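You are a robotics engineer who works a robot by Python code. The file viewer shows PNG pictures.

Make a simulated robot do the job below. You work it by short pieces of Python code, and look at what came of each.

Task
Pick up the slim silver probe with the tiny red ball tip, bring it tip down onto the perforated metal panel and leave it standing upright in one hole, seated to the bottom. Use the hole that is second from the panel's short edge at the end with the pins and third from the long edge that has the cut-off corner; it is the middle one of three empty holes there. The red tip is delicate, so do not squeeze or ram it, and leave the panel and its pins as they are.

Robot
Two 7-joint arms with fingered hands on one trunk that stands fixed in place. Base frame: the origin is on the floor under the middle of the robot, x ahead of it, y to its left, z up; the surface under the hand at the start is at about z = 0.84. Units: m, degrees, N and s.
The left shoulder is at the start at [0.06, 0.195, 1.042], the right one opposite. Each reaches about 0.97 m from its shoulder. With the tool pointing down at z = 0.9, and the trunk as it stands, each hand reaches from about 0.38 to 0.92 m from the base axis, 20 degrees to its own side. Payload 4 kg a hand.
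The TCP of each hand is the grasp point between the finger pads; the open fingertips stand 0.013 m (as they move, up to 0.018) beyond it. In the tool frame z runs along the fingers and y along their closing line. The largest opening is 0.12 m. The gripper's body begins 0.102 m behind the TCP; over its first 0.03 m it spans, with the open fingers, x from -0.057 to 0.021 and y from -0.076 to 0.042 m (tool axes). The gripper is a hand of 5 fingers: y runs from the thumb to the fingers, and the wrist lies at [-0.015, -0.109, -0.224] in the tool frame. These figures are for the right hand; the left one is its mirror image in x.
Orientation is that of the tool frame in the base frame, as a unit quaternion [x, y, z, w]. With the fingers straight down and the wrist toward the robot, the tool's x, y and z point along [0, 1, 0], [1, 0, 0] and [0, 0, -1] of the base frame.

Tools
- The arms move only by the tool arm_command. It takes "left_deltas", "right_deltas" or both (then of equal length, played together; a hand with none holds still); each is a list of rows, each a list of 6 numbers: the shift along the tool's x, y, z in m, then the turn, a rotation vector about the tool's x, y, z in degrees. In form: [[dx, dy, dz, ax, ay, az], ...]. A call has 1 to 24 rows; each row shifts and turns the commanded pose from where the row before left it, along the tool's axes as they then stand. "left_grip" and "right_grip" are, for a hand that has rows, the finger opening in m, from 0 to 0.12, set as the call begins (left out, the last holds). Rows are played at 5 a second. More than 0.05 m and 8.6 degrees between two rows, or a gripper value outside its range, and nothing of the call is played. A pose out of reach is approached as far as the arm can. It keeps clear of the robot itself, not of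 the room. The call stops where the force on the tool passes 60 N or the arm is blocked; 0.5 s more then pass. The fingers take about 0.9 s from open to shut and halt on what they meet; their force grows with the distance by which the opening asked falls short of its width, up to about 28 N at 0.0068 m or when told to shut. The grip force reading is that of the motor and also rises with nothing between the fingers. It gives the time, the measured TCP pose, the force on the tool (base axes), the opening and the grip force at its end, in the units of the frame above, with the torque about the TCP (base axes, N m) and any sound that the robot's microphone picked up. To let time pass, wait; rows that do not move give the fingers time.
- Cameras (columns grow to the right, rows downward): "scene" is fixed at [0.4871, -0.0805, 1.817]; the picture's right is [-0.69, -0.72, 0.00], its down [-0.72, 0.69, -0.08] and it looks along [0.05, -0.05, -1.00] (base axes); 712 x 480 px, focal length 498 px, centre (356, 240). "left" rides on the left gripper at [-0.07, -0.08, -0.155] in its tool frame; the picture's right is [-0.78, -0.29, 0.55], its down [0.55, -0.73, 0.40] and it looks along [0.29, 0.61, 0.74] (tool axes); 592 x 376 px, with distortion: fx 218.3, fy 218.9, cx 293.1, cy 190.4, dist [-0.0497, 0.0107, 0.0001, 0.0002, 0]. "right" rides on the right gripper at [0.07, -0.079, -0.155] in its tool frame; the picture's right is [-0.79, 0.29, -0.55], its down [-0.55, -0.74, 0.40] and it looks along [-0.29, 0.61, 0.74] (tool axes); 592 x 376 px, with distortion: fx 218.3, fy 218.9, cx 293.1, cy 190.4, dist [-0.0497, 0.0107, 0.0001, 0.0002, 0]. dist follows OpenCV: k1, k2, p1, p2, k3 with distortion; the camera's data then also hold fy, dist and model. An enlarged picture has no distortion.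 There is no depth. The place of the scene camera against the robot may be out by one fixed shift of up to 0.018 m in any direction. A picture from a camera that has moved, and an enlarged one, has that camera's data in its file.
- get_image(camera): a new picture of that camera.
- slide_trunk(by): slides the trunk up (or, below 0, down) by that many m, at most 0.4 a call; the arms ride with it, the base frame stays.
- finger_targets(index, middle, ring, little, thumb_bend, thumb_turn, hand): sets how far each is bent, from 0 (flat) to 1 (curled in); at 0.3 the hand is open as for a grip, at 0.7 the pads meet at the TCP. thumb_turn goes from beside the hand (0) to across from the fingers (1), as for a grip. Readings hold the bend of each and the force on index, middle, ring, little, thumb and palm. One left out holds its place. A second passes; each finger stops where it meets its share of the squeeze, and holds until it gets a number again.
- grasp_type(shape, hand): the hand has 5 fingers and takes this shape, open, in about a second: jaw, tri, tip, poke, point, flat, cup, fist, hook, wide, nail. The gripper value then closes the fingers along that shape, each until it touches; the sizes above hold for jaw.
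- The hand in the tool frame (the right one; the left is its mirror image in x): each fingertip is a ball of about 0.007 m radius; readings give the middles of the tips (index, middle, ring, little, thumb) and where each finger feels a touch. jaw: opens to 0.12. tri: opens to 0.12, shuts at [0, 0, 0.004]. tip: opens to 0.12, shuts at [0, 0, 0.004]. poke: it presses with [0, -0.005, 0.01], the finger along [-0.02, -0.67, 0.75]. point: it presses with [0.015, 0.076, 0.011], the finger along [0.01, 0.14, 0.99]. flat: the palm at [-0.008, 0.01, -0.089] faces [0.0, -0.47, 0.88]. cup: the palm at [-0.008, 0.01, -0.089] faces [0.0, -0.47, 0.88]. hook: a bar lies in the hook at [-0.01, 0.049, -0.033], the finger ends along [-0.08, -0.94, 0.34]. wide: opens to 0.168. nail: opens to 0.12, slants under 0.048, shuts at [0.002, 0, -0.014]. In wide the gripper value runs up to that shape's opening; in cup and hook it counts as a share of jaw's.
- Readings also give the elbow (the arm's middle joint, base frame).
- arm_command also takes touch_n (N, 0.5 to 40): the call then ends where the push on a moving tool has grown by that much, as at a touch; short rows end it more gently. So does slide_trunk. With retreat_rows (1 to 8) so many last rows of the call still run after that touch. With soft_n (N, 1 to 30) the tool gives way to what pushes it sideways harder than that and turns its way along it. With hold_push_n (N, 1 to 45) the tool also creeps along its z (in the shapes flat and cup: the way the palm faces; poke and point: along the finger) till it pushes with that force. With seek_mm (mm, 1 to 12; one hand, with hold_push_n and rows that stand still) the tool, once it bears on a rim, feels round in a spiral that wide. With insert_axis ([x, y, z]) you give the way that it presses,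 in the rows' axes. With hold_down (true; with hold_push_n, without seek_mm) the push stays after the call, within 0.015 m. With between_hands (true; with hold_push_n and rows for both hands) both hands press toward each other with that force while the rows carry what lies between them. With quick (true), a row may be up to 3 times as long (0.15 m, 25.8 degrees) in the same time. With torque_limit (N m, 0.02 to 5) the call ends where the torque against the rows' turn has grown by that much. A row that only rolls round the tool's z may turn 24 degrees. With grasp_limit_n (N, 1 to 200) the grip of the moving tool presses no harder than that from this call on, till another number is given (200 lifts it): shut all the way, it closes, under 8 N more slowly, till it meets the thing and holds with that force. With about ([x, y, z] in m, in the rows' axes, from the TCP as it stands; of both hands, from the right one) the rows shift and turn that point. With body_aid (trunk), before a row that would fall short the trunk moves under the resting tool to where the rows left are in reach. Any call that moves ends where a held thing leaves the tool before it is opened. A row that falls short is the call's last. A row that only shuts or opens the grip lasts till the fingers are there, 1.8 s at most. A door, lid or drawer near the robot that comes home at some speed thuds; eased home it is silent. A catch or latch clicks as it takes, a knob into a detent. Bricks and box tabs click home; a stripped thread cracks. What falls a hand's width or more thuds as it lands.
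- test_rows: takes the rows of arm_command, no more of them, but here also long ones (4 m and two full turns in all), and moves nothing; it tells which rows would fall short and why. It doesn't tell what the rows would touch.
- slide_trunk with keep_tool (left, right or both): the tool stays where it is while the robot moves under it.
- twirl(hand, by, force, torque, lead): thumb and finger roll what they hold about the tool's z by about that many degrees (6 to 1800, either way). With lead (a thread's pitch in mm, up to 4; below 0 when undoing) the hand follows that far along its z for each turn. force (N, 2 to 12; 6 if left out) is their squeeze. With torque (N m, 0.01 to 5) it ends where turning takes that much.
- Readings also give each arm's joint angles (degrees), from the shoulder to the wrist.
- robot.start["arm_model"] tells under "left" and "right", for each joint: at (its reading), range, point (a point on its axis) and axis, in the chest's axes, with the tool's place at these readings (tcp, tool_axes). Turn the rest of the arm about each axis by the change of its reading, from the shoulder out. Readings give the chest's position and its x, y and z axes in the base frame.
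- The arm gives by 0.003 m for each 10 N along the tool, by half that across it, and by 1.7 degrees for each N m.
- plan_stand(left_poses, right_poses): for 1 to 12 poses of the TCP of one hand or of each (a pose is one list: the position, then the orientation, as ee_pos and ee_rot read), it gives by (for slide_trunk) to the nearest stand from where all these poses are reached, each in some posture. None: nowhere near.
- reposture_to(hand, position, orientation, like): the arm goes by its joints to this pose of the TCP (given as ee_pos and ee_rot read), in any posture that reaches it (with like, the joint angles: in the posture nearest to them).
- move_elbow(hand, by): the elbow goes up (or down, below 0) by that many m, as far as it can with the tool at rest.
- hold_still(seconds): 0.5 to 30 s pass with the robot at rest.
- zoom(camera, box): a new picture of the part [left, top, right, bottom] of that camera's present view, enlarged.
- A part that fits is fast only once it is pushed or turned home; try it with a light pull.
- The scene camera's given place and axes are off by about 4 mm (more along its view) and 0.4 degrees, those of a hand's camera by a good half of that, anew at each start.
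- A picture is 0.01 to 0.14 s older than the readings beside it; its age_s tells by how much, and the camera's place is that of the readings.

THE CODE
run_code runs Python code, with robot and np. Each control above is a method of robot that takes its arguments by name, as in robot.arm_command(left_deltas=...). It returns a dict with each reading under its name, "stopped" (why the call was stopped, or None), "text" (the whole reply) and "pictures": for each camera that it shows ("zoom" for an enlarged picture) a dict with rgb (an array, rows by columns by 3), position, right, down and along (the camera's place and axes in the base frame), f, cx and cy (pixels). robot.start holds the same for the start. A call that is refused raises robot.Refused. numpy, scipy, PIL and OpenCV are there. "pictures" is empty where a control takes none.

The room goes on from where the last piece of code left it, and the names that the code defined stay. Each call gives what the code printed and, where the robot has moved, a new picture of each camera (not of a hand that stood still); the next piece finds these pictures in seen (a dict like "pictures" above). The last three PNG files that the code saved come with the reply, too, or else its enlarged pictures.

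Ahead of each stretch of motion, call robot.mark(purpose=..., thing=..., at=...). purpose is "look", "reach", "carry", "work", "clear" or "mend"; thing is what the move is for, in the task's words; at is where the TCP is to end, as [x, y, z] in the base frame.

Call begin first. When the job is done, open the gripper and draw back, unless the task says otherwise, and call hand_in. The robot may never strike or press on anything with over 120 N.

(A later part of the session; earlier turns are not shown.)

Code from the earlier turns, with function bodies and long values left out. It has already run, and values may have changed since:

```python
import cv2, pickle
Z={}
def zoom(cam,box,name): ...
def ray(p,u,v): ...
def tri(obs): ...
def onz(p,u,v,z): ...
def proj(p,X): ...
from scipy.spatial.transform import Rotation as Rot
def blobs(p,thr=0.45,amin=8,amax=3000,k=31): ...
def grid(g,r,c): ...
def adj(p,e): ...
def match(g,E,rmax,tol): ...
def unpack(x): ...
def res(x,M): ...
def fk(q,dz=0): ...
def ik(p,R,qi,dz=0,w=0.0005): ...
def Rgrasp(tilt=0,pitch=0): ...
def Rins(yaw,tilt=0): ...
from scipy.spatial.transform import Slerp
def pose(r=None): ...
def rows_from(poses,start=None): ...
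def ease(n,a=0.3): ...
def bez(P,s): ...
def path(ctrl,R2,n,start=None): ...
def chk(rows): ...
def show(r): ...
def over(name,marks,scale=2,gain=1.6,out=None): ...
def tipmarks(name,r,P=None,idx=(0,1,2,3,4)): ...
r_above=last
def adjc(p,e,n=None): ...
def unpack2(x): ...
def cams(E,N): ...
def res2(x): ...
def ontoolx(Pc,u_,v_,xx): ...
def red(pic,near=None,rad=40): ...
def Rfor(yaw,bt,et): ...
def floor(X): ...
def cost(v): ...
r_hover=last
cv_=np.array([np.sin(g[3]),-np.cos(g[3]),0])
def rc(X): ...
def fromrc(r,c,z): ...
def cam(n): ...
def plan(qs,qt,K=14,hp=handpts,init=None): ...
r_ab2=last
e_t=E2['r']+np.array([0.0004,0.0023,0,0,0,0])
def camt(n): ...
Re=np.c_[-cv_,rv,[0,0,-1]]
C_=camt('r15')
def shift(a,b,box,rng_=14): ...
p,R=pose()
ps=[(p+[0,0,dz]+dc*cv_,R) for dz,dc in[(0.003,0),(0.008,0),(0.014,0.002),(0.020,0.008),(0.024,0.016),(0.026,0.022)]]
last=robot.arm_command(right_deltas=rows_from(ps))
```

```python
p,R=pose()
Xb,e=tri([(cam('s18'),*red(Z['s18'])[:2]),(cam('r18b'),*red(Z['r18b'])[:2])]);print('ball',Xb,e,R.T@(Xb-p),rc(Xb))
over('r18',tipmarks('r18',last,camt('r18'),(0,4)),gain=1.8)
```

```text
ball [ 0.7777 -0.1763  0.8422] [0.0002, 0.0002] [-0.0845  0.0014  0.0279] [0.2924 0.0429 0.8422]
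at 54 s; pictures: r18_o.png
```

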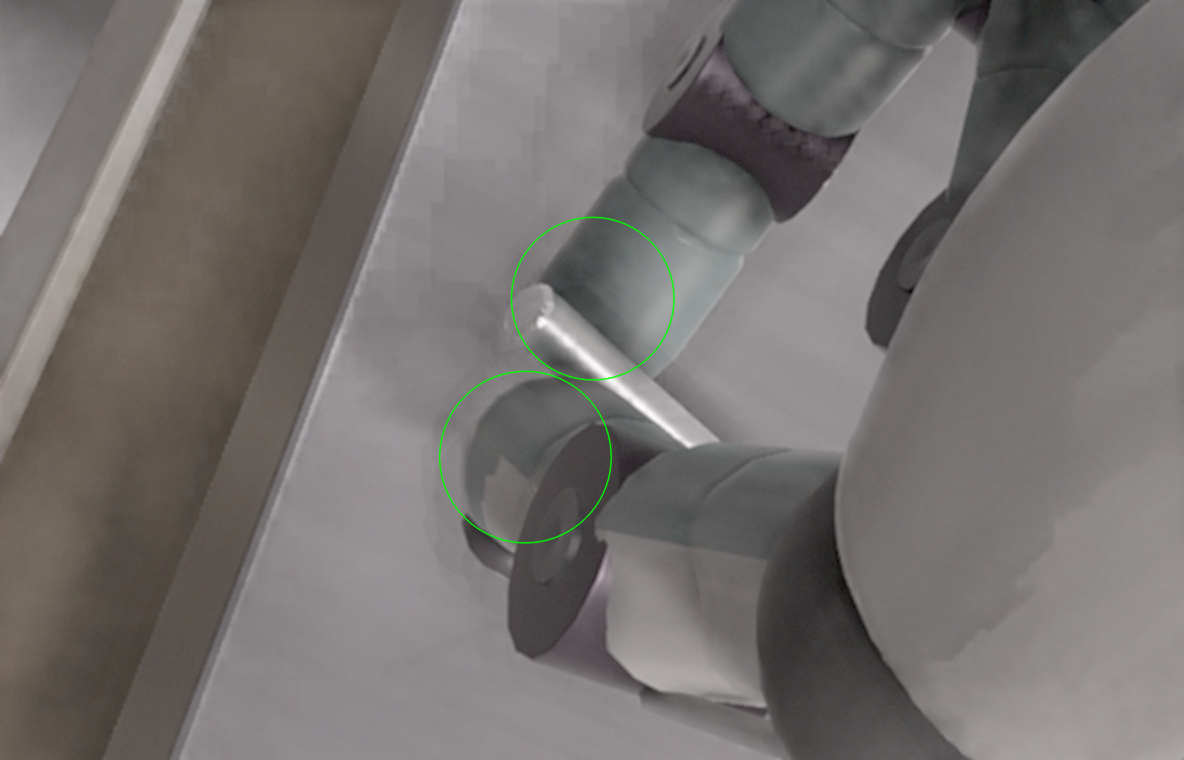

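```python
p,R=pose()
piv=np.array([0,-0.0005,0.0025]);P0=p+R@piv
Bc=Xb.copy();Bc[2]=0.8412
d0=P0-Bc;L=np.linalg.norm(d0);th0=np.arcsin(d0[2]/L);hd=np.r_[d0[:2],0];hd/=np.linalg.norm(hd);print(L,np.degrees(th0))
ps=[]
for s_ in ease(11,0.3):
    th=th0+(np.radians(80)-th0)*s_
    ps.append((Bc+(L+0.008*s_**3)*(np.cos(th)*hd+[0,0,np.sin(th)])-R@piv,R))
rows=rows_from(ps);chk(rows)
last=robot.arm_command(right_deltas=rows);show(last)
zoom('right',[235,190,345,300],'r19');zoom('left',[425,10,535,110],'l19')
```

```text
0.088556233081381 17.480234714250496
max step 0.0117 0.0 11
time: 56.2
right_ee_pos: [0.7916, -0.1318, 0.923]
right_ee_rot: [0.811, 0.585, 0.001, 0.0]
right_contact_force: [-0.1, -0.8, -0.2]
right_wrist_torque: [0.0, 0.01, -0.02]
right_finger_gap: 0.0001
right_grip_force: 3.3
right_shape: tip
right_bend: [0.71, 0.97, 0.99, 0.99, 0.71, 1.0]
right_finger forces: [0.0, 0.0, 0.1, 0.1, 0.0, 0.0]
right_fingertips: [[0.0001, 0.0027, 0.0043], [-0.0081, -0.0059, -0.0631], [-0.0244, -0.0091, -0.0732], [-0.0377, -0.0092, -0.0794], [0.0004, -0.0064, 0.0032]]
right_joint angles: [-36.3, 59.7, -40.8, 68.3, -8.7, 32.1, 39.6]
right_elbow: [0.3296, -0.0892, 1.2403]
right joints allow a turn about the tool's z of: [50.0, -80.0]
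trunk travel left (down, up): [-0.461, 0.129]
chest position: [0.0036, 0.0004, 1.0398]
stopped in row 9 (right hand): the held thing left the tool; the commanded pose is now the measured one
r19 {'position': array([ 0.7388, -0.0421,  1.0786]), 'right': array([ 0.0277, -0.8372,  0.5462]), 'down': array([-0.8688, -0.2904, -0.401 ]), 'along': array([ 0.4943, -0.4633, -0.7354]), 'f': 743.6, 'cx': 306.8, 'cy': 1.3, 'age_s': 0.074, 'rgb': (380, 592, 3)}
l19 {'position': array([0.4556, 0.0823, 1.2308]), 'right': array([-0.2927, -0.784 , -0.5474]), 'down': array([-0.7353,  0.5505, -0.3954]), 'along': array([ 0.6113,  0.2868, -0.7376]), 'f': 762.0, 'cx': -387.2, 'cy': 666.1, 'age_s': 0.078, 'rgb': (380, 592, 3)}
at 56 s; pictures: scene, right, r19.png, l19.png
```

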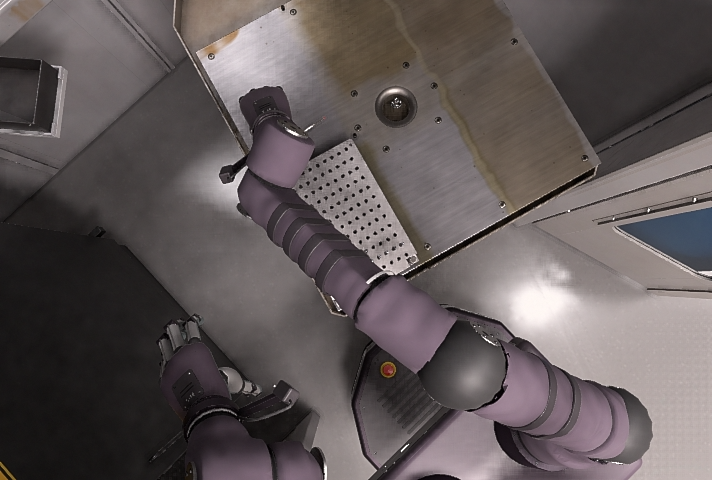

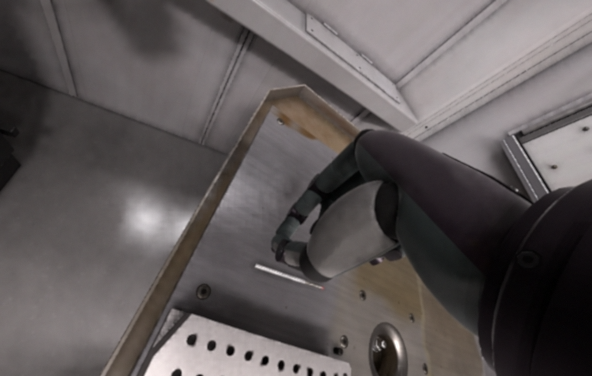

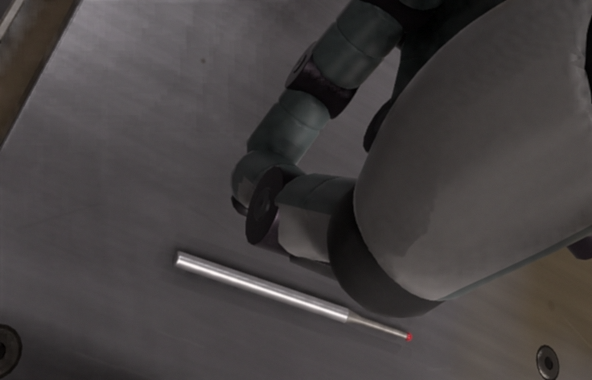

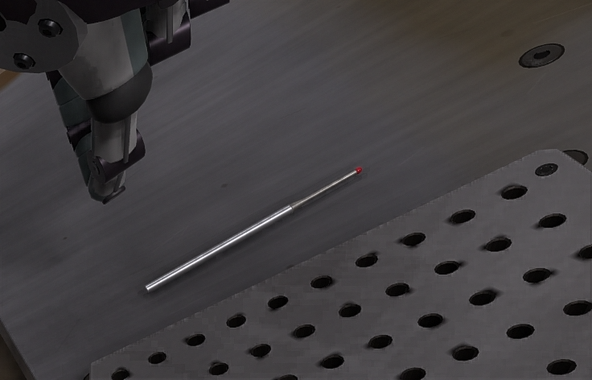

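```python
zoom('scene',[265,105,345,165],'s19');zoom('left',[470,45,510,75],'l19b')
Xb,e=tri([(cam('l19'),*red(Z['l19'])[:2]),(cam('r19'),*red(Z['r19'])[:2])]);print('ball',Xb,e,rc(Xb))
Xe,e=tri([(cam('l19'),146,289.5),(cam('r19'),177,258)]);print('end',Xe,e,rc(Xe),np.linalg.norm(Xe-Xb))
for n,a,b in[('s_far',81,323),('s_far',563,56),('s_far',91,428),('s_far',65,358),('s_far',582,63)]:print(rc(onz(cam(n),a,b,0.8785)))
print(rc(onz(cam('s_far'),65,358,0.845)))
```

```text
s19 {'position': array([ 0.4871, -0.0805,  1.817 ]), 'right': array([-0.6895, -0.7243,  0.    ]), 'down': array([-0.7222,  0.6876, -0.0752]), 'along': array([ 0.0545, -0.0519, -0.9972]), 'f': 3980.8, 'cx': 764.0, 'cy': 1080.0, 'age_s': 0.069, 'rgb': (480, 712, 3)}
l19b {'position': array([0.4556, 0.0823, 1.2308]), 'right': array([-0.2927, -0.784 , -0.5474]), 'down': array([-0.7353,  0.5505, -0.3954]), 'along': array([ 0.6113,  0.2868, -0.7376]), 'f': 2504.7, 'cx': -2072.2, 'cy': 1754.4, 'age_s': 0.078, 'rgb': (380, 592, 3)}
ball [ 0.766  -0.242   0.8405] [0.0016, 0.0016] [0.2971 0.1095 0.8405]
end [ 0.7832 -0.146   0.8378] [0.0013, 0.0013] [0.2904 0.0122 0.8378] 0.09760191076466986
[ 0.2248 -0.0383  0.8785]
[0.225  0.1265 0.8785]
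[ 0.1956 -0.0508  0.8785]
[ 0.2179 -0.0475  0.8785]
[0.2203 0.1304 0.8785]
[ 0.2261 -0.0497  0.845 ]
at 56 s; pictures: s19.png, l19b.png
```

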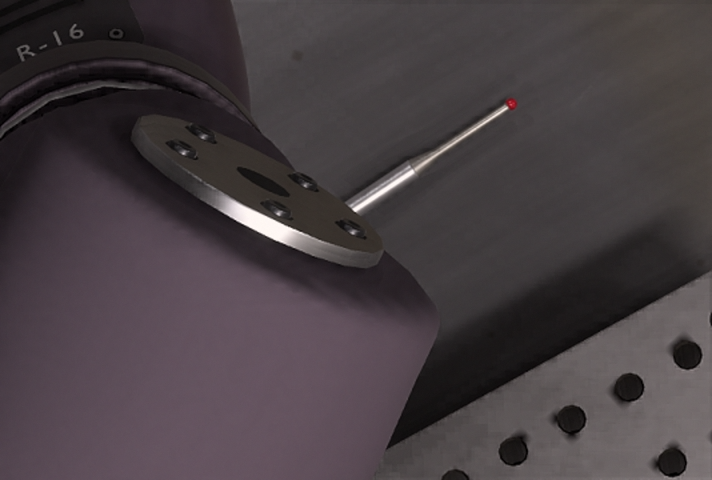

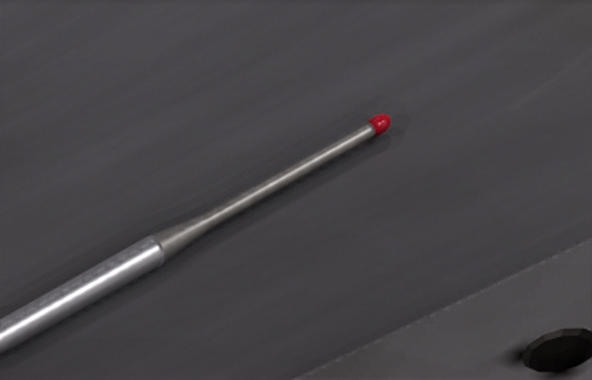

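```python
zoom('right',[235,190,345,300],'r19');zoom('left',[425,10,535,110],'l19');zoom('scene',[265,105,345,165],'s19')
B3=onz(cam('s19'),*red(Z['s19'])[:2],0.8419);S3=onz(cam('s19'),355,208,0.8419)
print(red(Z['r19']),red(Z['l19']),red(Z['s19']))
p,R=pose();C_=camt('r19')
b_h=onz(C_,*red(Z['r19'])[:2],0.8417);e_h=onz(C_,177,258,0.8417)
print('scene',rc(B3),rc(S3),'hand',rc(b_h),rc(e_h),np.linalg.norm(b_h-e_h),'left',rc(onz(cam('l19'),146,289.5,0.8419)),rc(onz(cam('l19'),*red(Z['l19'])[:2],0.8419)))
```

```text
r19 {'position': array([ 0.7388, -0.0421,  1.0786]), 'right': array([ 0.0277, -0.8372,  0.5462]), 'down': array([-0.8688, -0.2904, -0.401 ]), 'along': array([ 0.4943, -0.4633, -0.7354]), 'f': 743.6, 'cx': 306.8, 'cy': 1.3, 'age_s': 0.074, 'rgb': (380, 592, 3)}
l19 {'position': array([0.4556, 0.0823, 1.2308]), 'right': array([-0.2927, -0.784 , -0.5474]), 'down': array([-0.7353,  0.5505, -0.3954]), 'along': array([ 0.6113,  0.2868, -0.7376]), 'f': 762.0, 'cx': -387.2, 'cy': 666.1, 'age_s': 0.078, 'rgb': (380, 592, 3)}
s19 {'position': array([ 0.4871, -0.0805,  1.817 ]), 'right': array([-0.6895, -0.7243,  0.    ]), 'down': array([-0.7222,  0.6876, -0.0752]), 'along': array([ 0.0545, -0.0519, -0.9972]), 'f': 3980.8, 'cx': 764.0, 'cy': 1080.0, 'age_s': 0.069, 'rgb': (480, 712, 3)}
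(np.float64(408.8181818181818), np.float64(336.5681818181818), 44) (np.float64(358.54545454545456), np.float64(169.36363636363637), 33) (np.float64(511.2654867256637), np.float64(103.1858407079646), 113)
scene [0.2957 0.1082 0.8419] [0.2915 0.0612 0.8419] hand [0.2955 0.1113 0.8417] [0.2875 0.0133 0.8417] 0.0984008404126036 left [0.286  0.0093 0.8419] [0.2944 0.1069 0.8419]
at 56 s; pictures: r19.png, l19.png, s19.png
```

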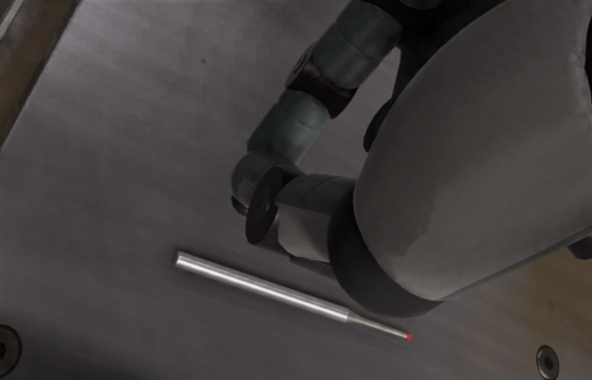

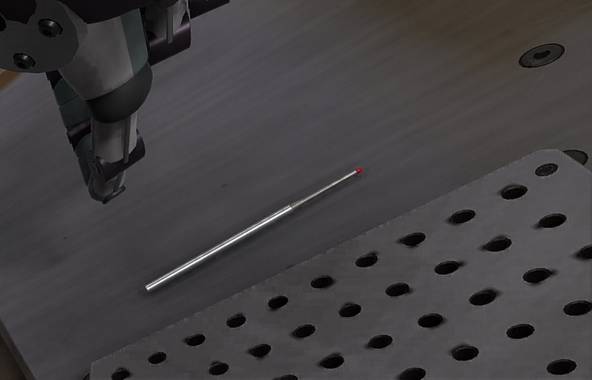

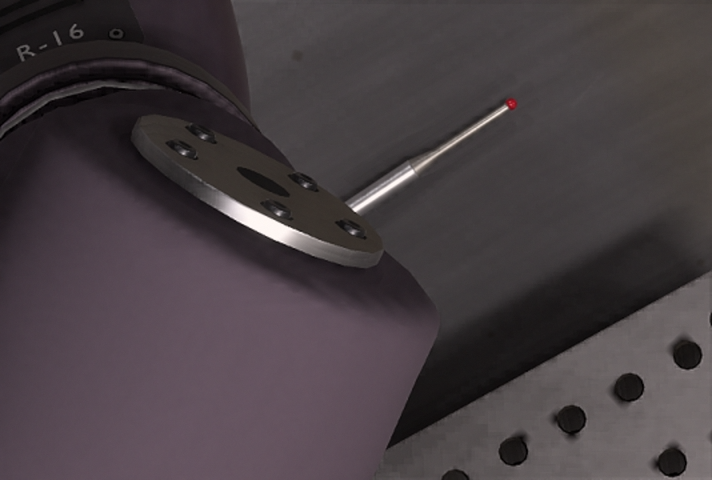

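```python
u=e_h-b_h;u[2]=0;u/=np.linalg.norm(u);Rg=Rgrasp(0)
E3=e_h-0.001*cv_
G=E3-0.036*u
Pn=G-Rg@np.array([0.002,-0.001,0]);Pn[2]=0.8365
robot.mark(purpose='mend',thing='slim silver probe',at=[float(Pn[0]),float(Pn[1]),0.8335])
last=robot.grasp_type(shape='nail',hand='right')
p,R=pose();sl=Slerp([0,1],Rot.from_matrix([R,Rg]))
ps=[(p+(Pn-p)*[a,a,b],sl(a).as_matrix()) for a,b in[(0.1,0.01),(0.3,0.04),(0.55,0.10),(0.75,0.22),(0.9,0.40),(1,0.58),(1,0.74),(1,0.87),(1,0.96),(1,1)]]
rows=rows_from(ps);chk(rows)
last=robot.arm_command(right_deltas=rows,right_grip=0.015,grasp_limit_n=200);show(last)
zoom('right',[245,185,325,265],'r20')
```

```text
max step 0.0176 2.23 10
time: 59.7
right_ee_pos: [0.7759, -0.1848, 0.8343]
right_ee_rot: [0.764, 0.646, -0.001, 0.001]
right_contact_force: [-0.1, -0.3, 0.5]
right_wrist_torque: [0.01, 0.0, 0.01]
right_finger_gap: 0.0148
right_grip_force: 0.0
right_shape: nail
right_bend: [0.72, 0.93, 0.95, 0.96, 0.53, 1.0]
right_finger forces: [0.0, 0.1, 0.0, 0.0, 0.0, 0.0]
right_fingertips: [[0.001, 0.0137, -0.0132], [-0.0078, -0.007, -0.056], [-0.0243, -0.0099, -0.0656], [-0.0371, -0.0114, -0.0731], [0.0008, -0.016, -0.0141]]
right_joint angles: [-28.2, 58.6, -35.1, 78.1, -8.0, 16.2, 26.7]
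right_elbow: [0.348, -0.1259, 1.2311]
right joints allow a turn about the tool's z of: [80.0, -80.0]
trunk travel left (down, up): [-0.461, 0.129]
chest position: [0.0035, -0.0, 1.0398]
r20 {'position': array([ 0.7092, -0.1027,  0.9906]), 'right': array([ 0.1567, -0.8204,  0.5499]), 'down': array([-0.8155, -0.4216, -0.3966]), 'along': array([ 0.5572, -0.3863, -0.735 ]), 'f': 1030.4, 'cx': 334.4, 'cy': 25.6, 'age_s': 0.078, 'rgb': (380, 592, 3)}
at 60 s; pictures: scene, right, r20.png
```

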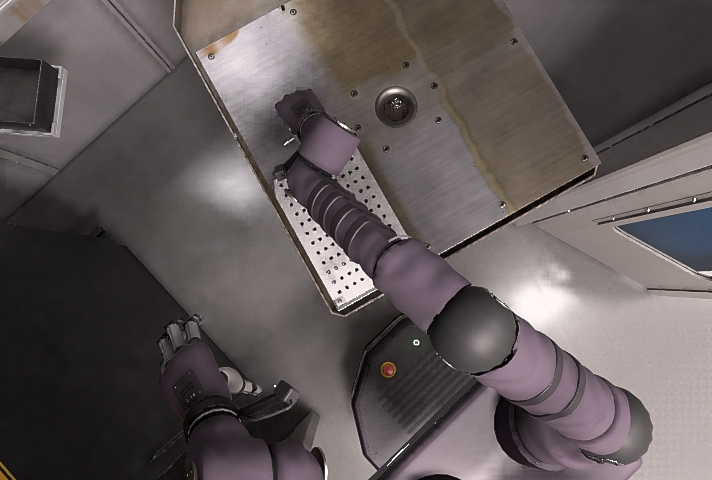

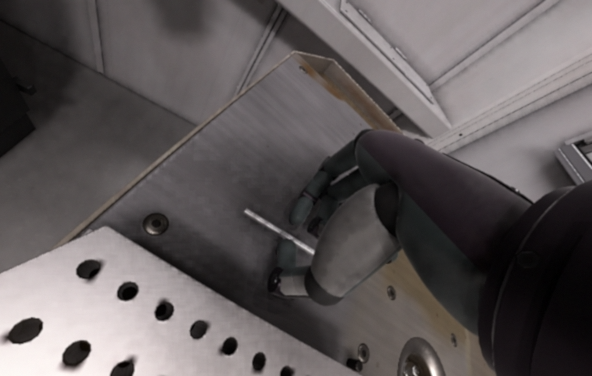

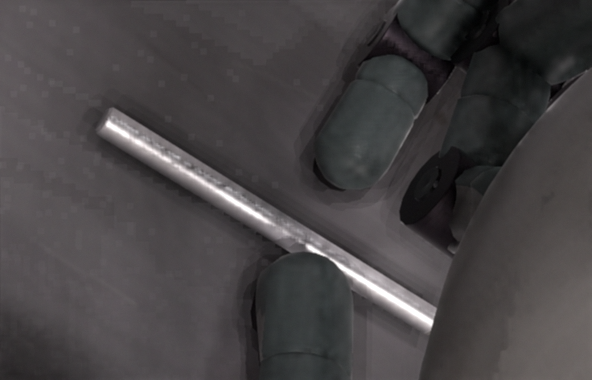

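```python
p,R=pose();C_=camt('r20')
a=R.T@(onz(C_,105,121,0.8417)-p);b=R.T@(onz(C_,433,322,0.8417)-p);print(a,b)
yc=np.interp(0.002,[b[0],a[0]],[b[1],a[1]]);dy=float(np.clip(yc+0.0015,-0.003,0.003));print(dy)
last=robot.arm_command(right_deltas=[[0,dy,0,0,0,0]]+[[0]*6]*3,hold_push_n=2.5);print(last['right_ee_pos'],last['right_finger forces'],last.get('right_mean force'))
last=robot.arm_command(right_deltas=[[0]*6]*5,right_grip=0.0,grasp_limit_n=5,hold_push_n=2.5);show(last)
zoom('right',[245,185,325,265],'r21');zoom('scene',[265,105,345,165],'s21')
```

```text
[ 0.0387 -0.0036 -0.0075] [-0.0306 -0.0031 -0.0073]
-0.0018127413309447387
[0.7744, -0.1844, 0.8337] [2.5, 0.0, 0.0, 0.1, 0.2, 0.1] [-0.01, -0.3, 1.32]
time: 62.5
right_ee_pos: [0.7745, -0.1845, 0.834]
right_ee_rot: [0.764, 0.646, 0.0, 0.001]
right_contact_force: [0.8, 0.3, 3.3]
right_mean force: [0.74, -0.29, 2.93]
right_wrist_torque: [0.03, 0.0, -0.03]
right_finger_gap: 0.0007
right_grip_force: 4.3
right_shape: nail
right_bend: [0.75, 0.98, 1.0, 1.0, 0.54, 1.0]
right_finger forces: [5.5, 0.0, 0.1, 0.0, 3.7, 0.0]
right_fingertips: [[0.0028, 0.0047, -0.0147], [-0.0072, -0.0074, -0.0651], [-0.0237, -0.0088, -0.074], [-0.0363, -0.0091, -0.0802], [0.002, -0.0107, -0.0147]]
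right_touch: [[0.0009, 0.0028, -0.0078], -, -, -, [0.0002, -0.0049, -0.0093]]
right_joint angles: [-28.4, 58.7, -35.3, 78.6, -7.9, 15.7, 26.9]
right_elbow: [0.3506, -0.1218, 1.2286]
right joints allow a turn about the tool's z of: [80.0, -90.0]
trunk travel left (down, up): [-0.461, 0.129]
chest position: [0.0034, 0.0001, 1.0398]
r21 {'position': array([ 0.709 , -0.1022,  0.9897]), 'right': array([ 0.155 , -0.8214,  0.549 ]), 'down': array([-0.8154, -0.4201, -0.3983]), 'along': array([ 0.5577, -0.3859, -0.7348]), 'f': 1030.4, 'cx': 334.4, 'cy': 25.6, 'age_s': 0.085, 'rgb': (380, 592, 3)}
s21 {'position': array([ 0.4871, -0.0805,  1.817 ]), 'right': array([-0.6895, -0.7243,  0.    ]), 'down': array([-0.7222,  0.6876, -0.0752]), 'along': array([ 0.0545, -0.0519, -0.9972]), 'f': 3980.8, 'cx': 764.0, 'cy': 1080.0, 'age_s': 0.081, 'rgb': (480, 712, 3)}
at 62 s; pictures: scene, right, r21.png, s21.png
```

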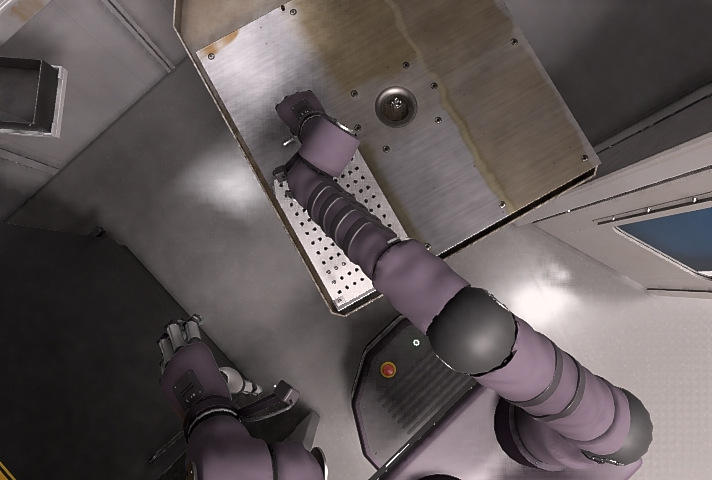

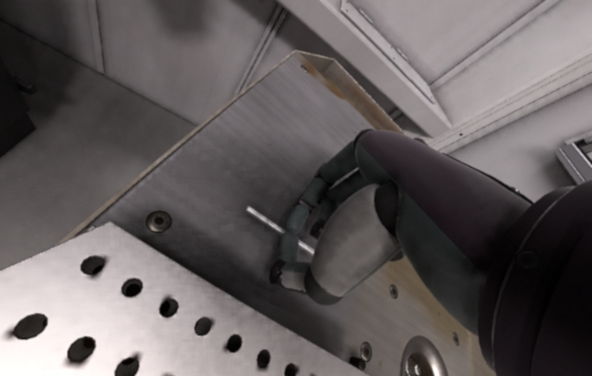

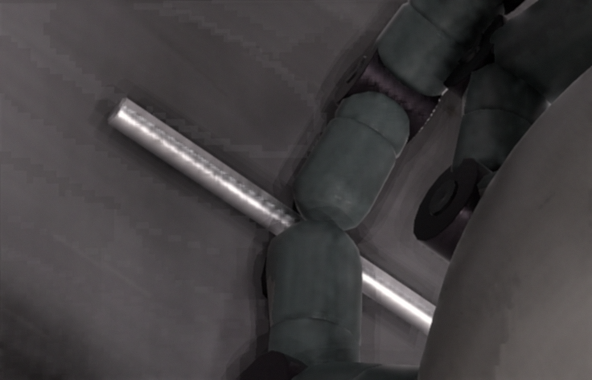

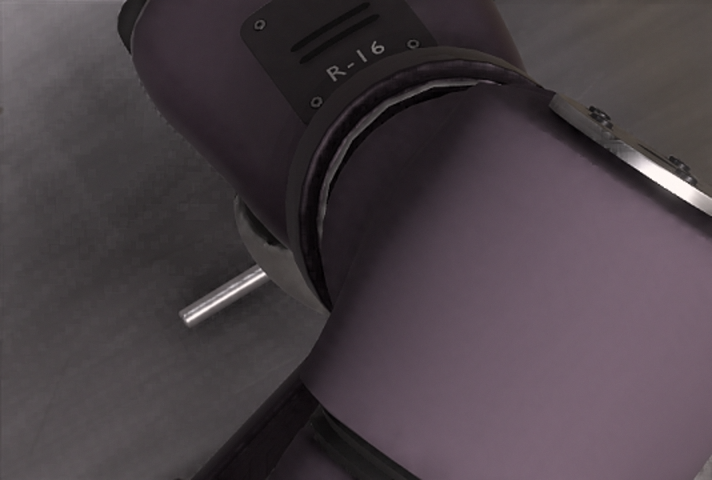

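```python
p,R=pose();C_=camt('r21')
a=R.T@(onz(C_,118,112,0.8417)-p);b=R.T@(onz(C_,432,321,0.8417)-p);print(a,b)
Re2=Rot.from_euler('z',10,degrees=True).as_matrix()@Re
Pe=fromrc(0.302,0,0.8345);Pe+=cv_*((-0.0528-0.0283)-(Re2@np.r_[a[:2],0])@cv_);print(rc(Pe))
robot.mark(purpose='mend',thing='slim silver probe',at=[float(x_) for x_ in Pe])
sl=Slerp([0,1],Rot.from_matrix([R,Re2]));ps=[(p+[0,0,0.0025],R)]
for i,s_ in enumerate(ease(8,0.35)):
    X=p+(Pe-p)*s_;X[2]=0.8365 if i<7 else 0.8355;ps.append((X,sl(min(1,s_)).as_matrix()))
ps.append((Pe,Re2))
rows=rows_from(ps);chk(rows)
t=robot.test_rows(right_deltas=rows);print(t['text'])
if 'every row' in t['text']:
    last=robot.arm_command(right_deltas=rows);show(last)
    zoom('right',[235,180,335,280],'r22');zoom('scene',[215,115,305,185],'s22')
```

```text
[ 0.0382 -0.0002 -0.0077] [-0.0291 -0.0024 -0.0077]
[ 0.302  -0.0435  0.8345]
max step 0.0159 0.9 10
every row is in reach
right fingertips at the last pose, as now bent (base frame): [[0.813, -0.091, 0.847], [0.8, -0.101, 0.898], [0.797, -0.117, 0.907], [0.796, -0.13, 0.913], [0.798, -0.091, 0.848]]
time: 65.1
right_ee_pos: [0.8076, -0.0926, 0.8335]
right_ee_rot: [0.731, 0.682, 0.001, 0.0]
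right_contact_force: [0.1, 0.3, 1.2]
right_wrist_torque: [0.01, -0.02, 0.02]
right_finger_gap: 0.0
right_grip_force: 5.0
right_shape: nail
right_bend: [0.75, 0.99, 1.0, 1.0, 0.55, 1.0]
right_finger forces: [4.9, 0.1, 0.0, 0.0, 5.8, 0.0]
right_fingertips: [[0.0034, 0.0049, -0.0132], [-0.0074, -0.0061, -0.067], [-0.0243, -0.0085, -0.0762], [-0.0384, -0.0081, -0.081], [0.002, -0.0107, -0.0147]]
right_touch: [[0.0005, 0.001, -0.0083], -, -, -, [0.0006, -0.005, -0.0082]]
right_joint angles: [-29.4, 65.7, -30.9, 65.8, -9.8, 22.3, 28.5]
right_elbow: [0.3621, -0.0983, 1.1978]
right joints allow a turn about the tool's z of: [60.0, -70.0]
trunk travel left (down, up): [-0.461, 0.129]
chest position: [0.0034, 0.0002, 1.0398]
r22 {'position': array([ 0.7322, -0.0182,  0.9884]), 'right': array([ 0.2341, -0.8029,  0.5482]), 'down': array([-0.77  , -0.4974, -0.3995]), 'along': array([ 0.5934, -0.3287, -0.7347]), 'f': 822.0, 'cx': 327.0, 'cy': 39.2, 'age_s': 0.093, 'rgb': (380, 592, 3)}
s22 {'position': array([ 0.4871, -0.0805,  1.817 ]), 'right': array([-0.6895, -0.7243,  0.    ]), 'down': array([-0.7222,  0.6876, -0.0752]), 'along': array([ 0.0545, -0.0519, -0.9972]), 'f': 3412.1, 'cx': 1014.3, 'cy': 857.1, 'age_s': 0.088, 'rgb': (480, 712, 3)}
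at 65 s; pictures: scene, right, r22.png, s22.png
```

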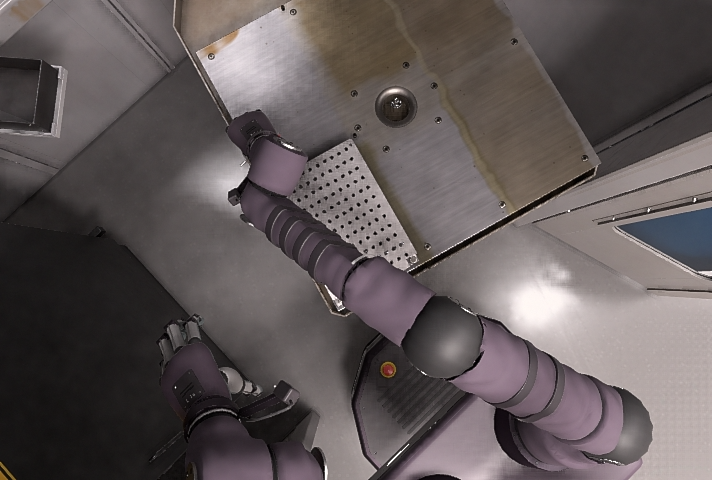

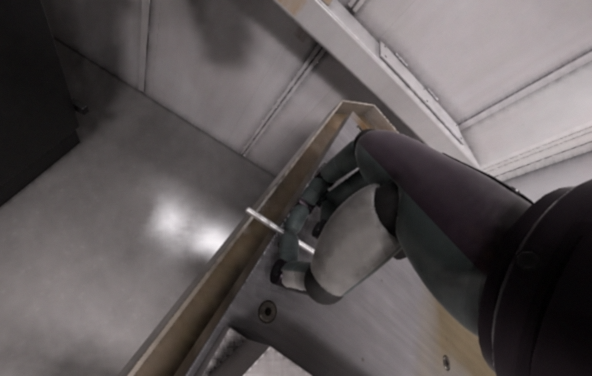

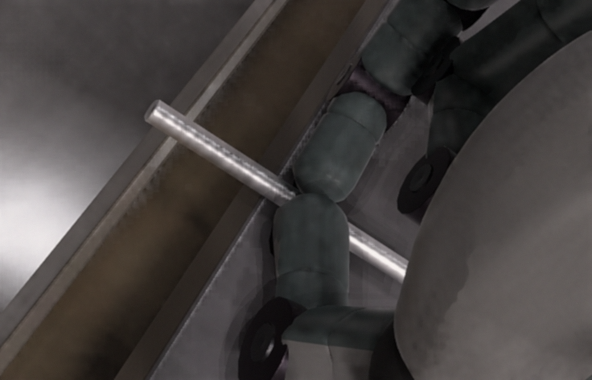

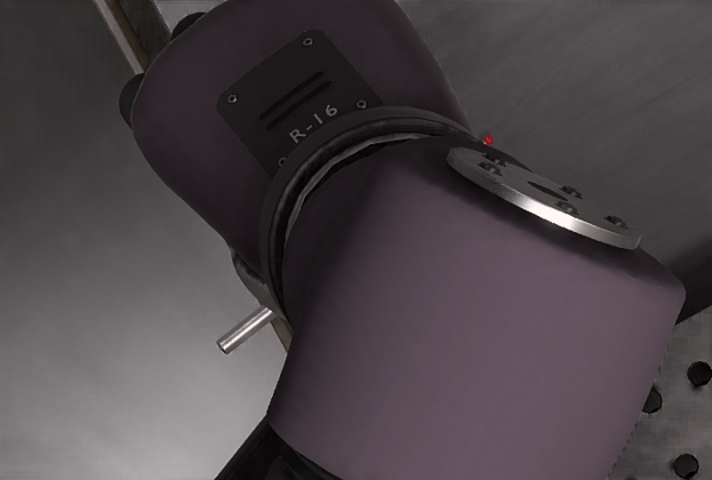

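```python
p,R=pose();C_=camt('r22')
for nm,a,b,z_ in[('butt',151,111,0.8417),('shank',404,272,0.8417),('edge',394,1,0.8395),('edge',262,203,0.8395),('edge',143,379,0.8395)]:
    X=onz(C_,a,b,z_);print(nm,R.T@(X-p),rc(X))
print('scene butt',rc(onz(cam('s22'),221,348,0.8419)),'ball',rc(onz(cam('s22'),*red(Z['s22'])[:2],0.8419)))
zoom('right',[262,205,302,245],'r22b');over('r22b',[],gain=1.8)
```

```text
butt [ 0.0377 -0.0038 -0.0081] [ 0.2906 -0.082   0.8417]
shank [-0.0289 -0.0046 -0.0082] [ 0.3016 -0.0163  0.8417]
edge [-0.0061  0.0634 -0.0059] [ 0.3645 -0.0507  0.8395]
edge [ 0.0077 -0.0071 -0.006 ] [ 0.2926 -0.0518  0.8395]
edge [ 0.0163 -0.048  -0.006 ] [ 0.2508 -0.0531  0.8395]
scene butt [ 0.2929 -0.0846  0.8419] ball [0.3089 0.0124 0.8419]
r22b {'position': array([ 0.7322, -0.0182,  0.9884]), 'right': array([ 0.2341, -0.8029,  0.5482]), 'down': array([-0.77  , -0.4974, -0.3995]), 'along': array([ 0.5934, -0.3287, -0.7347]), 'f': 2067.4, 'cx': 401.8, 'cy': -138.4, 'age_s': 0.093, 'rgb': (380, 592, 3)}
at 65 s; pictures: r22b.png, r22b_o.png
```

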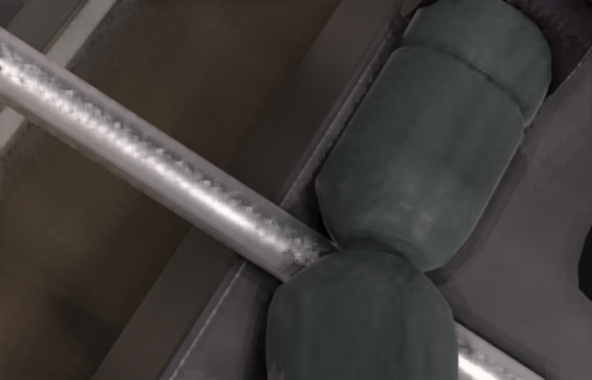

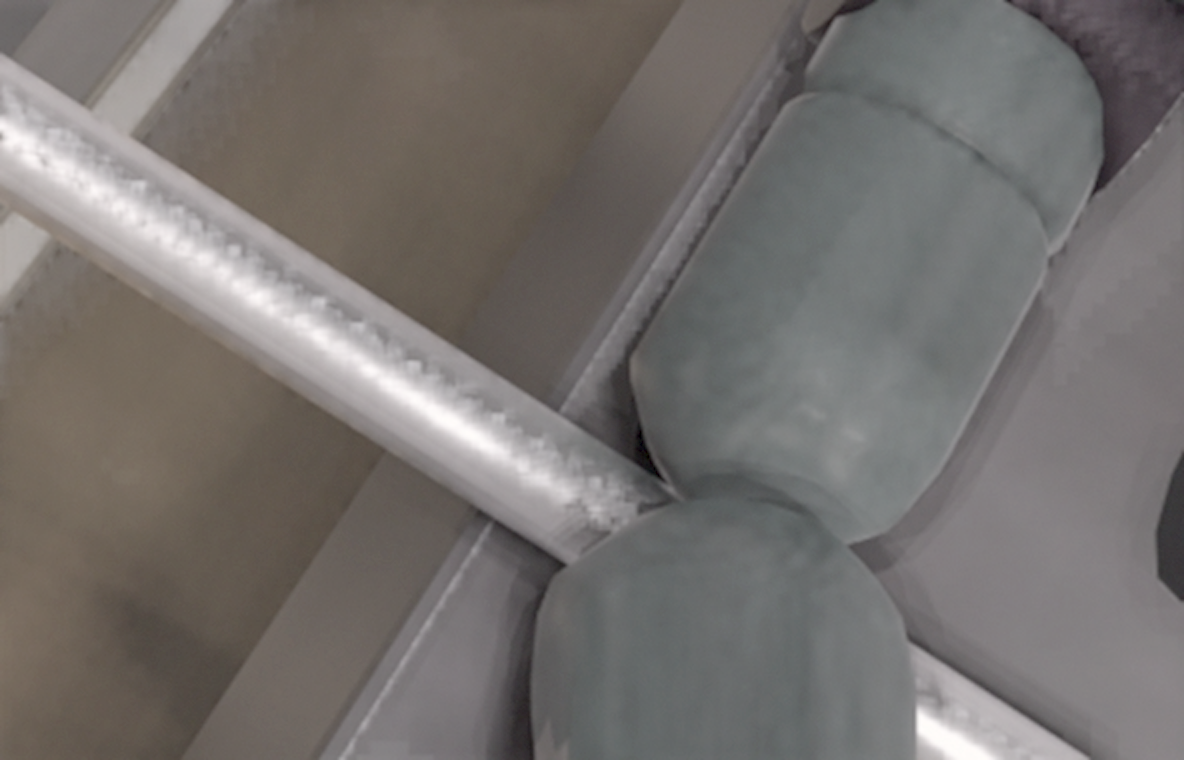

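```python
last=robot.arm_command(right_deltas=[[-0.0015,0,0,0,0,0],[0]*6])
p,R=pose()
Pt=p+R@np.array([0.0377-0.011,-0.003,0]);Pt[2]=0.869
robot.mark(purpose='mend',thing='slim silver probe',at=[float(Pt[0]),float(Pt[1]),0.846])
rows=rows_from([(p,R),(p,R),(p+[0,0,0.005],R),(p+(Pt-p)*[.25,.25,.45],R),(p+(Pt-p)*[.65,.65,.78],R),(p+(Pt-p)*[.92,.92,.95],R),(Pt,R)])
last=robot.arm_command(right_deltas=rows,right_grip=0.014)
last=robot.grasp_type(shape='tri',hand='right');show(last)
zoom('right',[235,180,335,280],'r23');zoom('scene',[215,115,305,185],'s23')
```

```text
time: 69.2
right_ee_pos: [0.806, -0.0691, 0.8684]
right_ee_rot: [0.731, 0.683, 0.001, 0.001]
right_contact_force: [-0.4, 0.8, 0.1]
right_wrist_torque: [0.0, 0.01, 0.01]
right_finger_gap: 0.1125
right_grip_force: 0.0
right_shape: tri
right_bend: [0.33, 0.31, 0.95, 0.96, 0.33, 0.97]
right_finger forces: [0.1, 0.0, 0.1, 0.0, 0.1, 0.1]
right_fingertips: [[0.0069, 0.0628, 0.0051], [-0.0096, 0.065, 0.0046], [-0.0233, -0.0108, -0.0658], [-0.0371, -0.0106, -0.0728], [0.0014, -0.0637, 0.0024]]
right_joint angles: [-32.2, 64.4, -31.3, 64.3, -10.2, 26.5, 30.0]
right_elbow: [0.3502, -0.0821, 1.2101]
trunk travel left (down, up): [-0.461, 0.129]
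chest position: [0.0035, 0.0003, 1.0398]
r23 {'position': array([0.7316, 0.0057, 1.0223]), 'right': array([ 0.2364, -0.8022,  0.5483]), 'down': array([-0.7703, -0.4986, -0.3974]), 'along': array([ 0.5922, -0.3284, -0.7358]), 'f': 822.0, 'cx': 327.0, 'cy': 39.2, 'age_s': 0.082, 'rgb': (380, 592, 3)}
s23 {'position': array([ 0.4871, -0.0805,  1.817 ]), 'right': array([-0.6895, -0.7243,  0.    ]), 'down': array([-0.7222,  0.6876, -0.0752]), 'along': array([ 0.0545, -0.0519, -0.9972]), 'f': 3412.1, 'cx': 1014.3, 'cy': 857.1, 'age_s': 0.077, 'rgb': (480, 712, 3)}
at 69 s; pictures: scene, right, r23.png, s23.png
```

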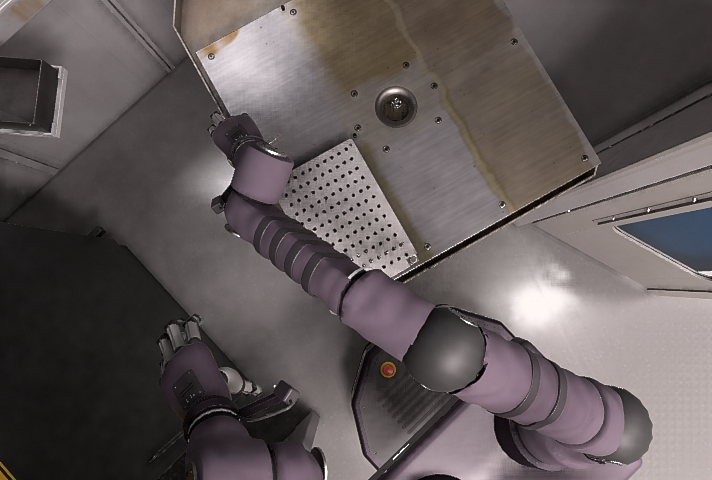

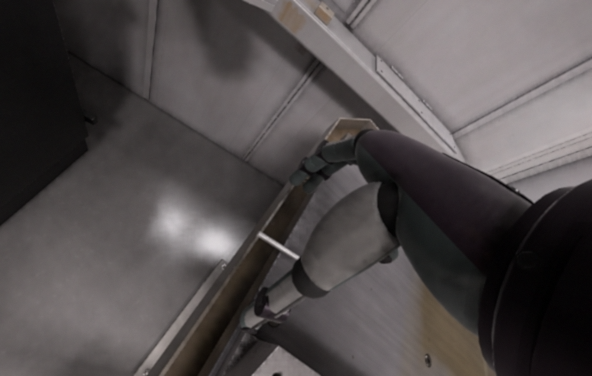

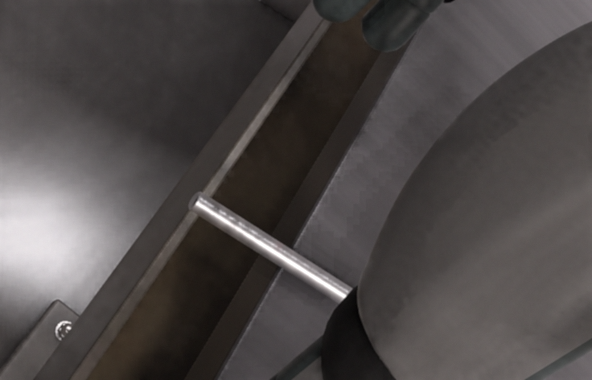

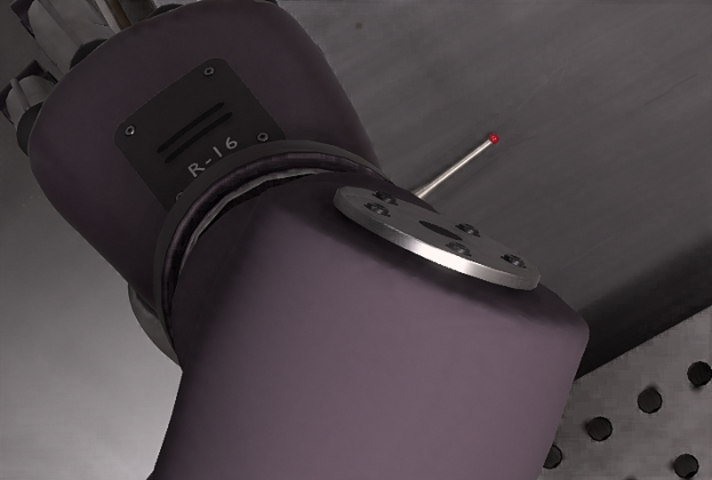

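```python
p,R=pose();C_=camt('r23')
for nm,a,b,z_ in[('butt',195,201,0.8417),('shank',347,294,0.8417),('edge',364,127,0.8395),('edge',284,269,0.8395),('edge',221,378,0.8395)]:
    X=onz(C_,a,b,z_);print(nm,R.T@(X-p),rc(X))
Pm=p.copy();Pm[2]=0.8605
ps=[(p+(Pm-p)*b,R) for b in(0.05,0.2,0.45,0.75,0.95,1)]
last=robot.arm_command(right_deltas=rows_from(ps),right_grip=0.015,grasp_limit_n=200);show(last)
zoom('right',[245,195,325,275],'r24');over('r24',tipmarks('r24',last,camt('r24'),(0,1,4)),gain=1.8)
```

```text
butt [0.012  0.0009 0.0267] [ 0.2925 -0.0799  0.8417]
shank [-0.0354  0.0003  0.0267] [ 0.3004 -0.0332  0.8417]
edge [-0.0261  0.0487  0.029 ] [ 0.3464 -0.0509  0.8395]
edge [-0.0173 -0.0015  0.0289] [ 0.2953 -0.0507  0.8395]
edge [-0.0116 -0.0317  0.0288] [ 0.2646 -0.0509  0.8395]
time: 72.5
right_ee_pos: [0.807, -0.0687, 0.8608]
right_ee_rot: [0.731, 0.683, 0.001, 0.001]
right_contact_force: [0.3, -0.3, 0.2]
right_wrist_torque: [0.03, -0.03, -0.03]
right_finger_gap: 0.0154
right_grip_force: 0.0
right_shape: tri
right_bend: [0.65, 0.65, 0.95, 0.96, 0.65, 1.0]
right_finger forces: [0.0, 0.0, 0.0, 0.0, 0.1, 0.0]
right_fingertips: [[0.0098, 0.0146, 0.0056], [-0.0085, 0.0144, 0.0037], [-0.0233, -0.0108, -0.0658], [-0.0368, -0.0113, -0.0738], [0.0005, -0.0158, 0.0041]]
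right_joint angles: [-32.1, 65.0, -31.4, 64.4, -10.1, 25.8, 30.2]
right_elbow: [0.352, -0.0832, 1.206]
right joints allow a turn about the tool's z of: [50.0, -70.0]
trunk travel left (down, up): [-0.461, 0.129]
chest position: [0.0035, 0.0003, 1.0398]
r24 {'position': array([0.7322, 0.0066, 1.0153]), 'right': array([ 0.234 , -0.8029,  0.5482]), 'down': array([-0.7705, -0.4971, -0.399 ]), 'along': array([ 0.5929, -0.3291, -0.7349]), 'f': 1028.1, 'cx': 334.6, 'cy': -21.7, 'age_s': 0.087, 'rgb': (380, 592, 3)}
at 72 s; pictures: scene, right, r24.png, r24_o.png
```

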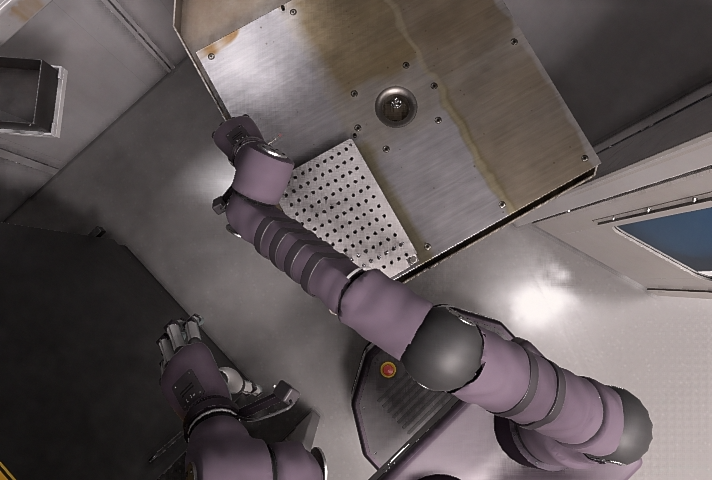

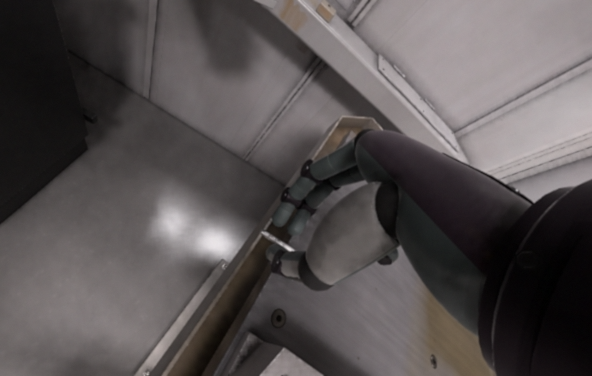

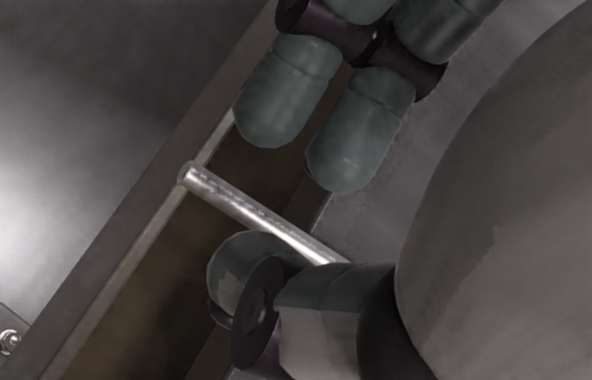

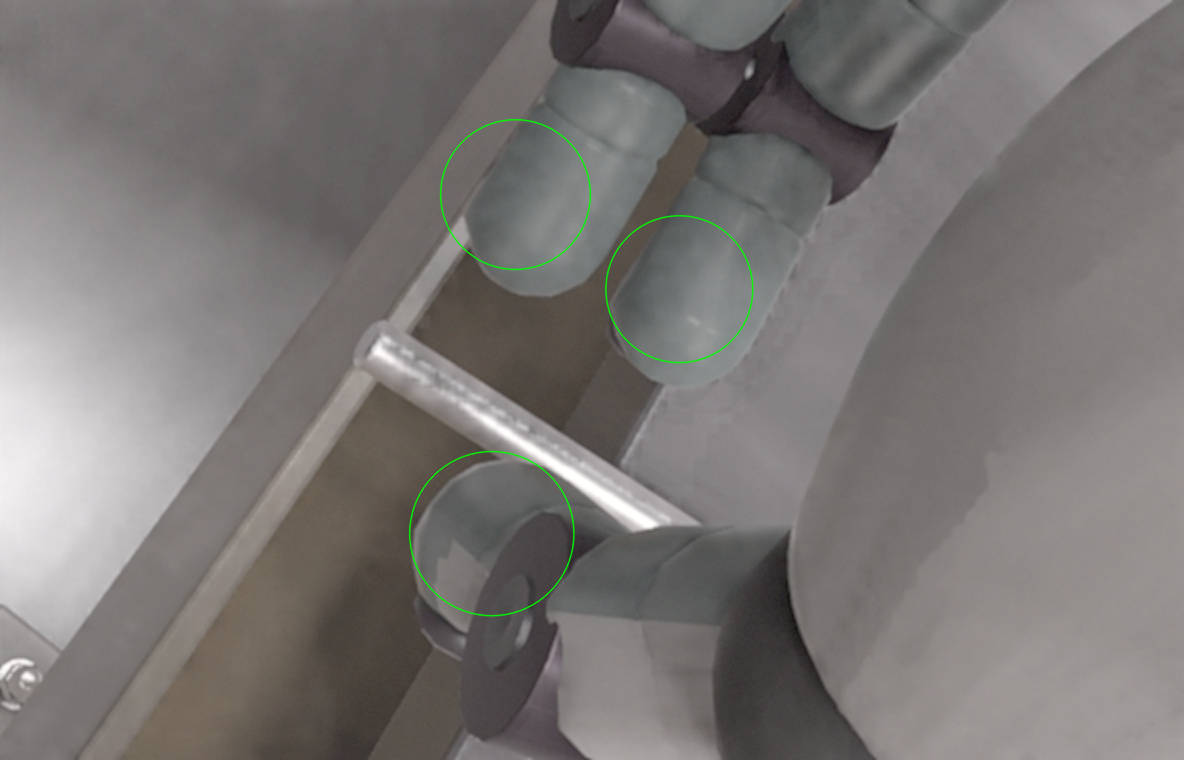

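```python
# camera fixed in the tool frame (mean of the start and rest readings), free of pose noise
ss=[(robot.start['pictures']['right'],robot.start),(Z['r2'],r_above),(Z['r8'],r_hover),(Z['r9'],r_ab2),(Z['r24'],last)]
Tp=np.array([pose(r)[1].T@(c['position']-pose(r)[0]) for c,r in ss]);print(Tp)
TA=Rot.from_matrix([pose(r)[1].T@np.c_[c['right'],c['down'],c['along']] for c,r in ss]).mean().as_matrix();print(TA.T)
Tpos=np.array([0.07,-0.0793,-0.155])
def camT(n,e=None):
    q=dict(Z[n]);q['position']=Tpos.copy();q['right'],q['down'],q['along']=TA.T
    return adjc(q,e_t if e is None else e)
for n,a,b,z_,nm in[('r9b',320,114,0.0046,'tip idx'),('r9b',262,272,0.0036,'tip thumb'),('r24',269,112,0.0047,'idx'),('r24',343,156,0.0047,'mid'),('r24',249,271,0.004,'thumb'),('r24',186,173.5,0.0191,'butt'),('r24',330,261,0.0191,'shank'),('r24',330,195,0.0213,'edge'),('r24',228,377,0.0213,'edge')]:
    print(nm,onz(camT(n),a,b,z_))
```

```text
[[ 0.0698 -0.0796 -0.1547]
 [ 0.0707 -0.0777 -0.1538]
 [ 0.0704 -0.0777 -0.1544]
 [ 0.0714 -0.0789 -0.1552]
 [ 0.0701 -0.0793 -0.1547]]
[[-0.7847  0.2917 -0.5469]
 [-0.5496 -0.7356  0.3961]
 [-0.2867  0.6114  0.7375]]
tip idx [-0.0015  0.0136  0.0046]
tip thumb [-0.0012 -0.0173  0.0036]
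idx [0.0069 0.0127 0.0047]
mid [-0.0105  0.0133  0.0047]
thumb [-0.0004 -0.0162  0.004 ]
butt [0.0123 0.0004 0.0191]
shank [-0.0223  0.0002  0.0191]
edge [-0.0186  0.0138  0.0213]
edge [-0.0112 -0.028   0.0213]
at 72 s; pictures: none, as the robot has not moved
```

```python
p,R=pose()
Pt=p+R@np.array([0.0007,0.0012,0]);Pt[2]=0.8465
ps=[(p+(Pt-p)*[a,a,b],R) for a,b in[(0.7,0.15),(1,0.45),(1,0.75),(1,0.93),(1,1)]]
last=robot.arm_command(right_deltas=rows_from(ps));show(last)
zoom('right',[245,195,325,275],'r25');zoom('scene',[215,115,305,185],'s25')
```

```text
time: 73.9
right_ee_pos: [0.8064, -0.068, 0.8455]
right_ee_rot: [0.731, 0.683, 0.001, 0.001]
right_contact_force: [0.3, 0.2, -0.3]
right_wrist_torque: [0.02, 0.01, -0.02]
right_finger_gap: 0.0154
right_grip_force: 0.1
right_shape: tri
right_bend: [0.65, 0.65, 0.95, 0.96, 0.65, 1.0]
right_finger forces: [0.0, 0.0, 0.1, 0.0, 0.0, 0.0]
right_fingertips: [[0.0098, 0.0146, 0.0056], [-0.0085, 0.0144, 0.0037], [-0.0233, -0.0108, -0.0658], [-0.0368, -0.0113, -0.0738], [0.0005, -0.0158, 0.0041]]
right_joint angles: [-31.7, 66.4, -31.5, 64.3, -10.0, 24.5, 30.7]
right_elbow: [0.3563, -0.0845, 1.1989]
right joints allow a turn about the tool's z of: [50.0, -70.0]
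trunk travel left (down, up): [-0.461, 0.129]
chest position: [0.0035, 0.0003, 1.0398]
r25 {'position': array([0.7322, 0.0062, 0.9995]), 'right': array([ 0.234 , -0.8035,  0.5475]), 'down': array([-0.7708, -0.4965, -0.3991]), 'along': array([ 0.5925, -0.3286, -0.7355]), 'f': 1028.1, 'cx': 334.6, 'cy': -21.7, 'age_s': 0.065, 'rgb': (380, 592, 3)}
s25 {'position': array([ 0.4871, -0.0805,  1.817 ]), 'right': array([-0.6895, -0.7243,  0.    ]), 'down': array([-0.7222,  0.6876, -0.0752]), 'along': array([ 0.0545, -0.0519, -0.9972]), 'f': 3412.1, 'cx': 1014.3, 'cy': 857.1, 'age_s': 0.094, 'rgb': (480, 712, 3)}
at 74 s; pictures: scene, right, r25.png, s25.png
```

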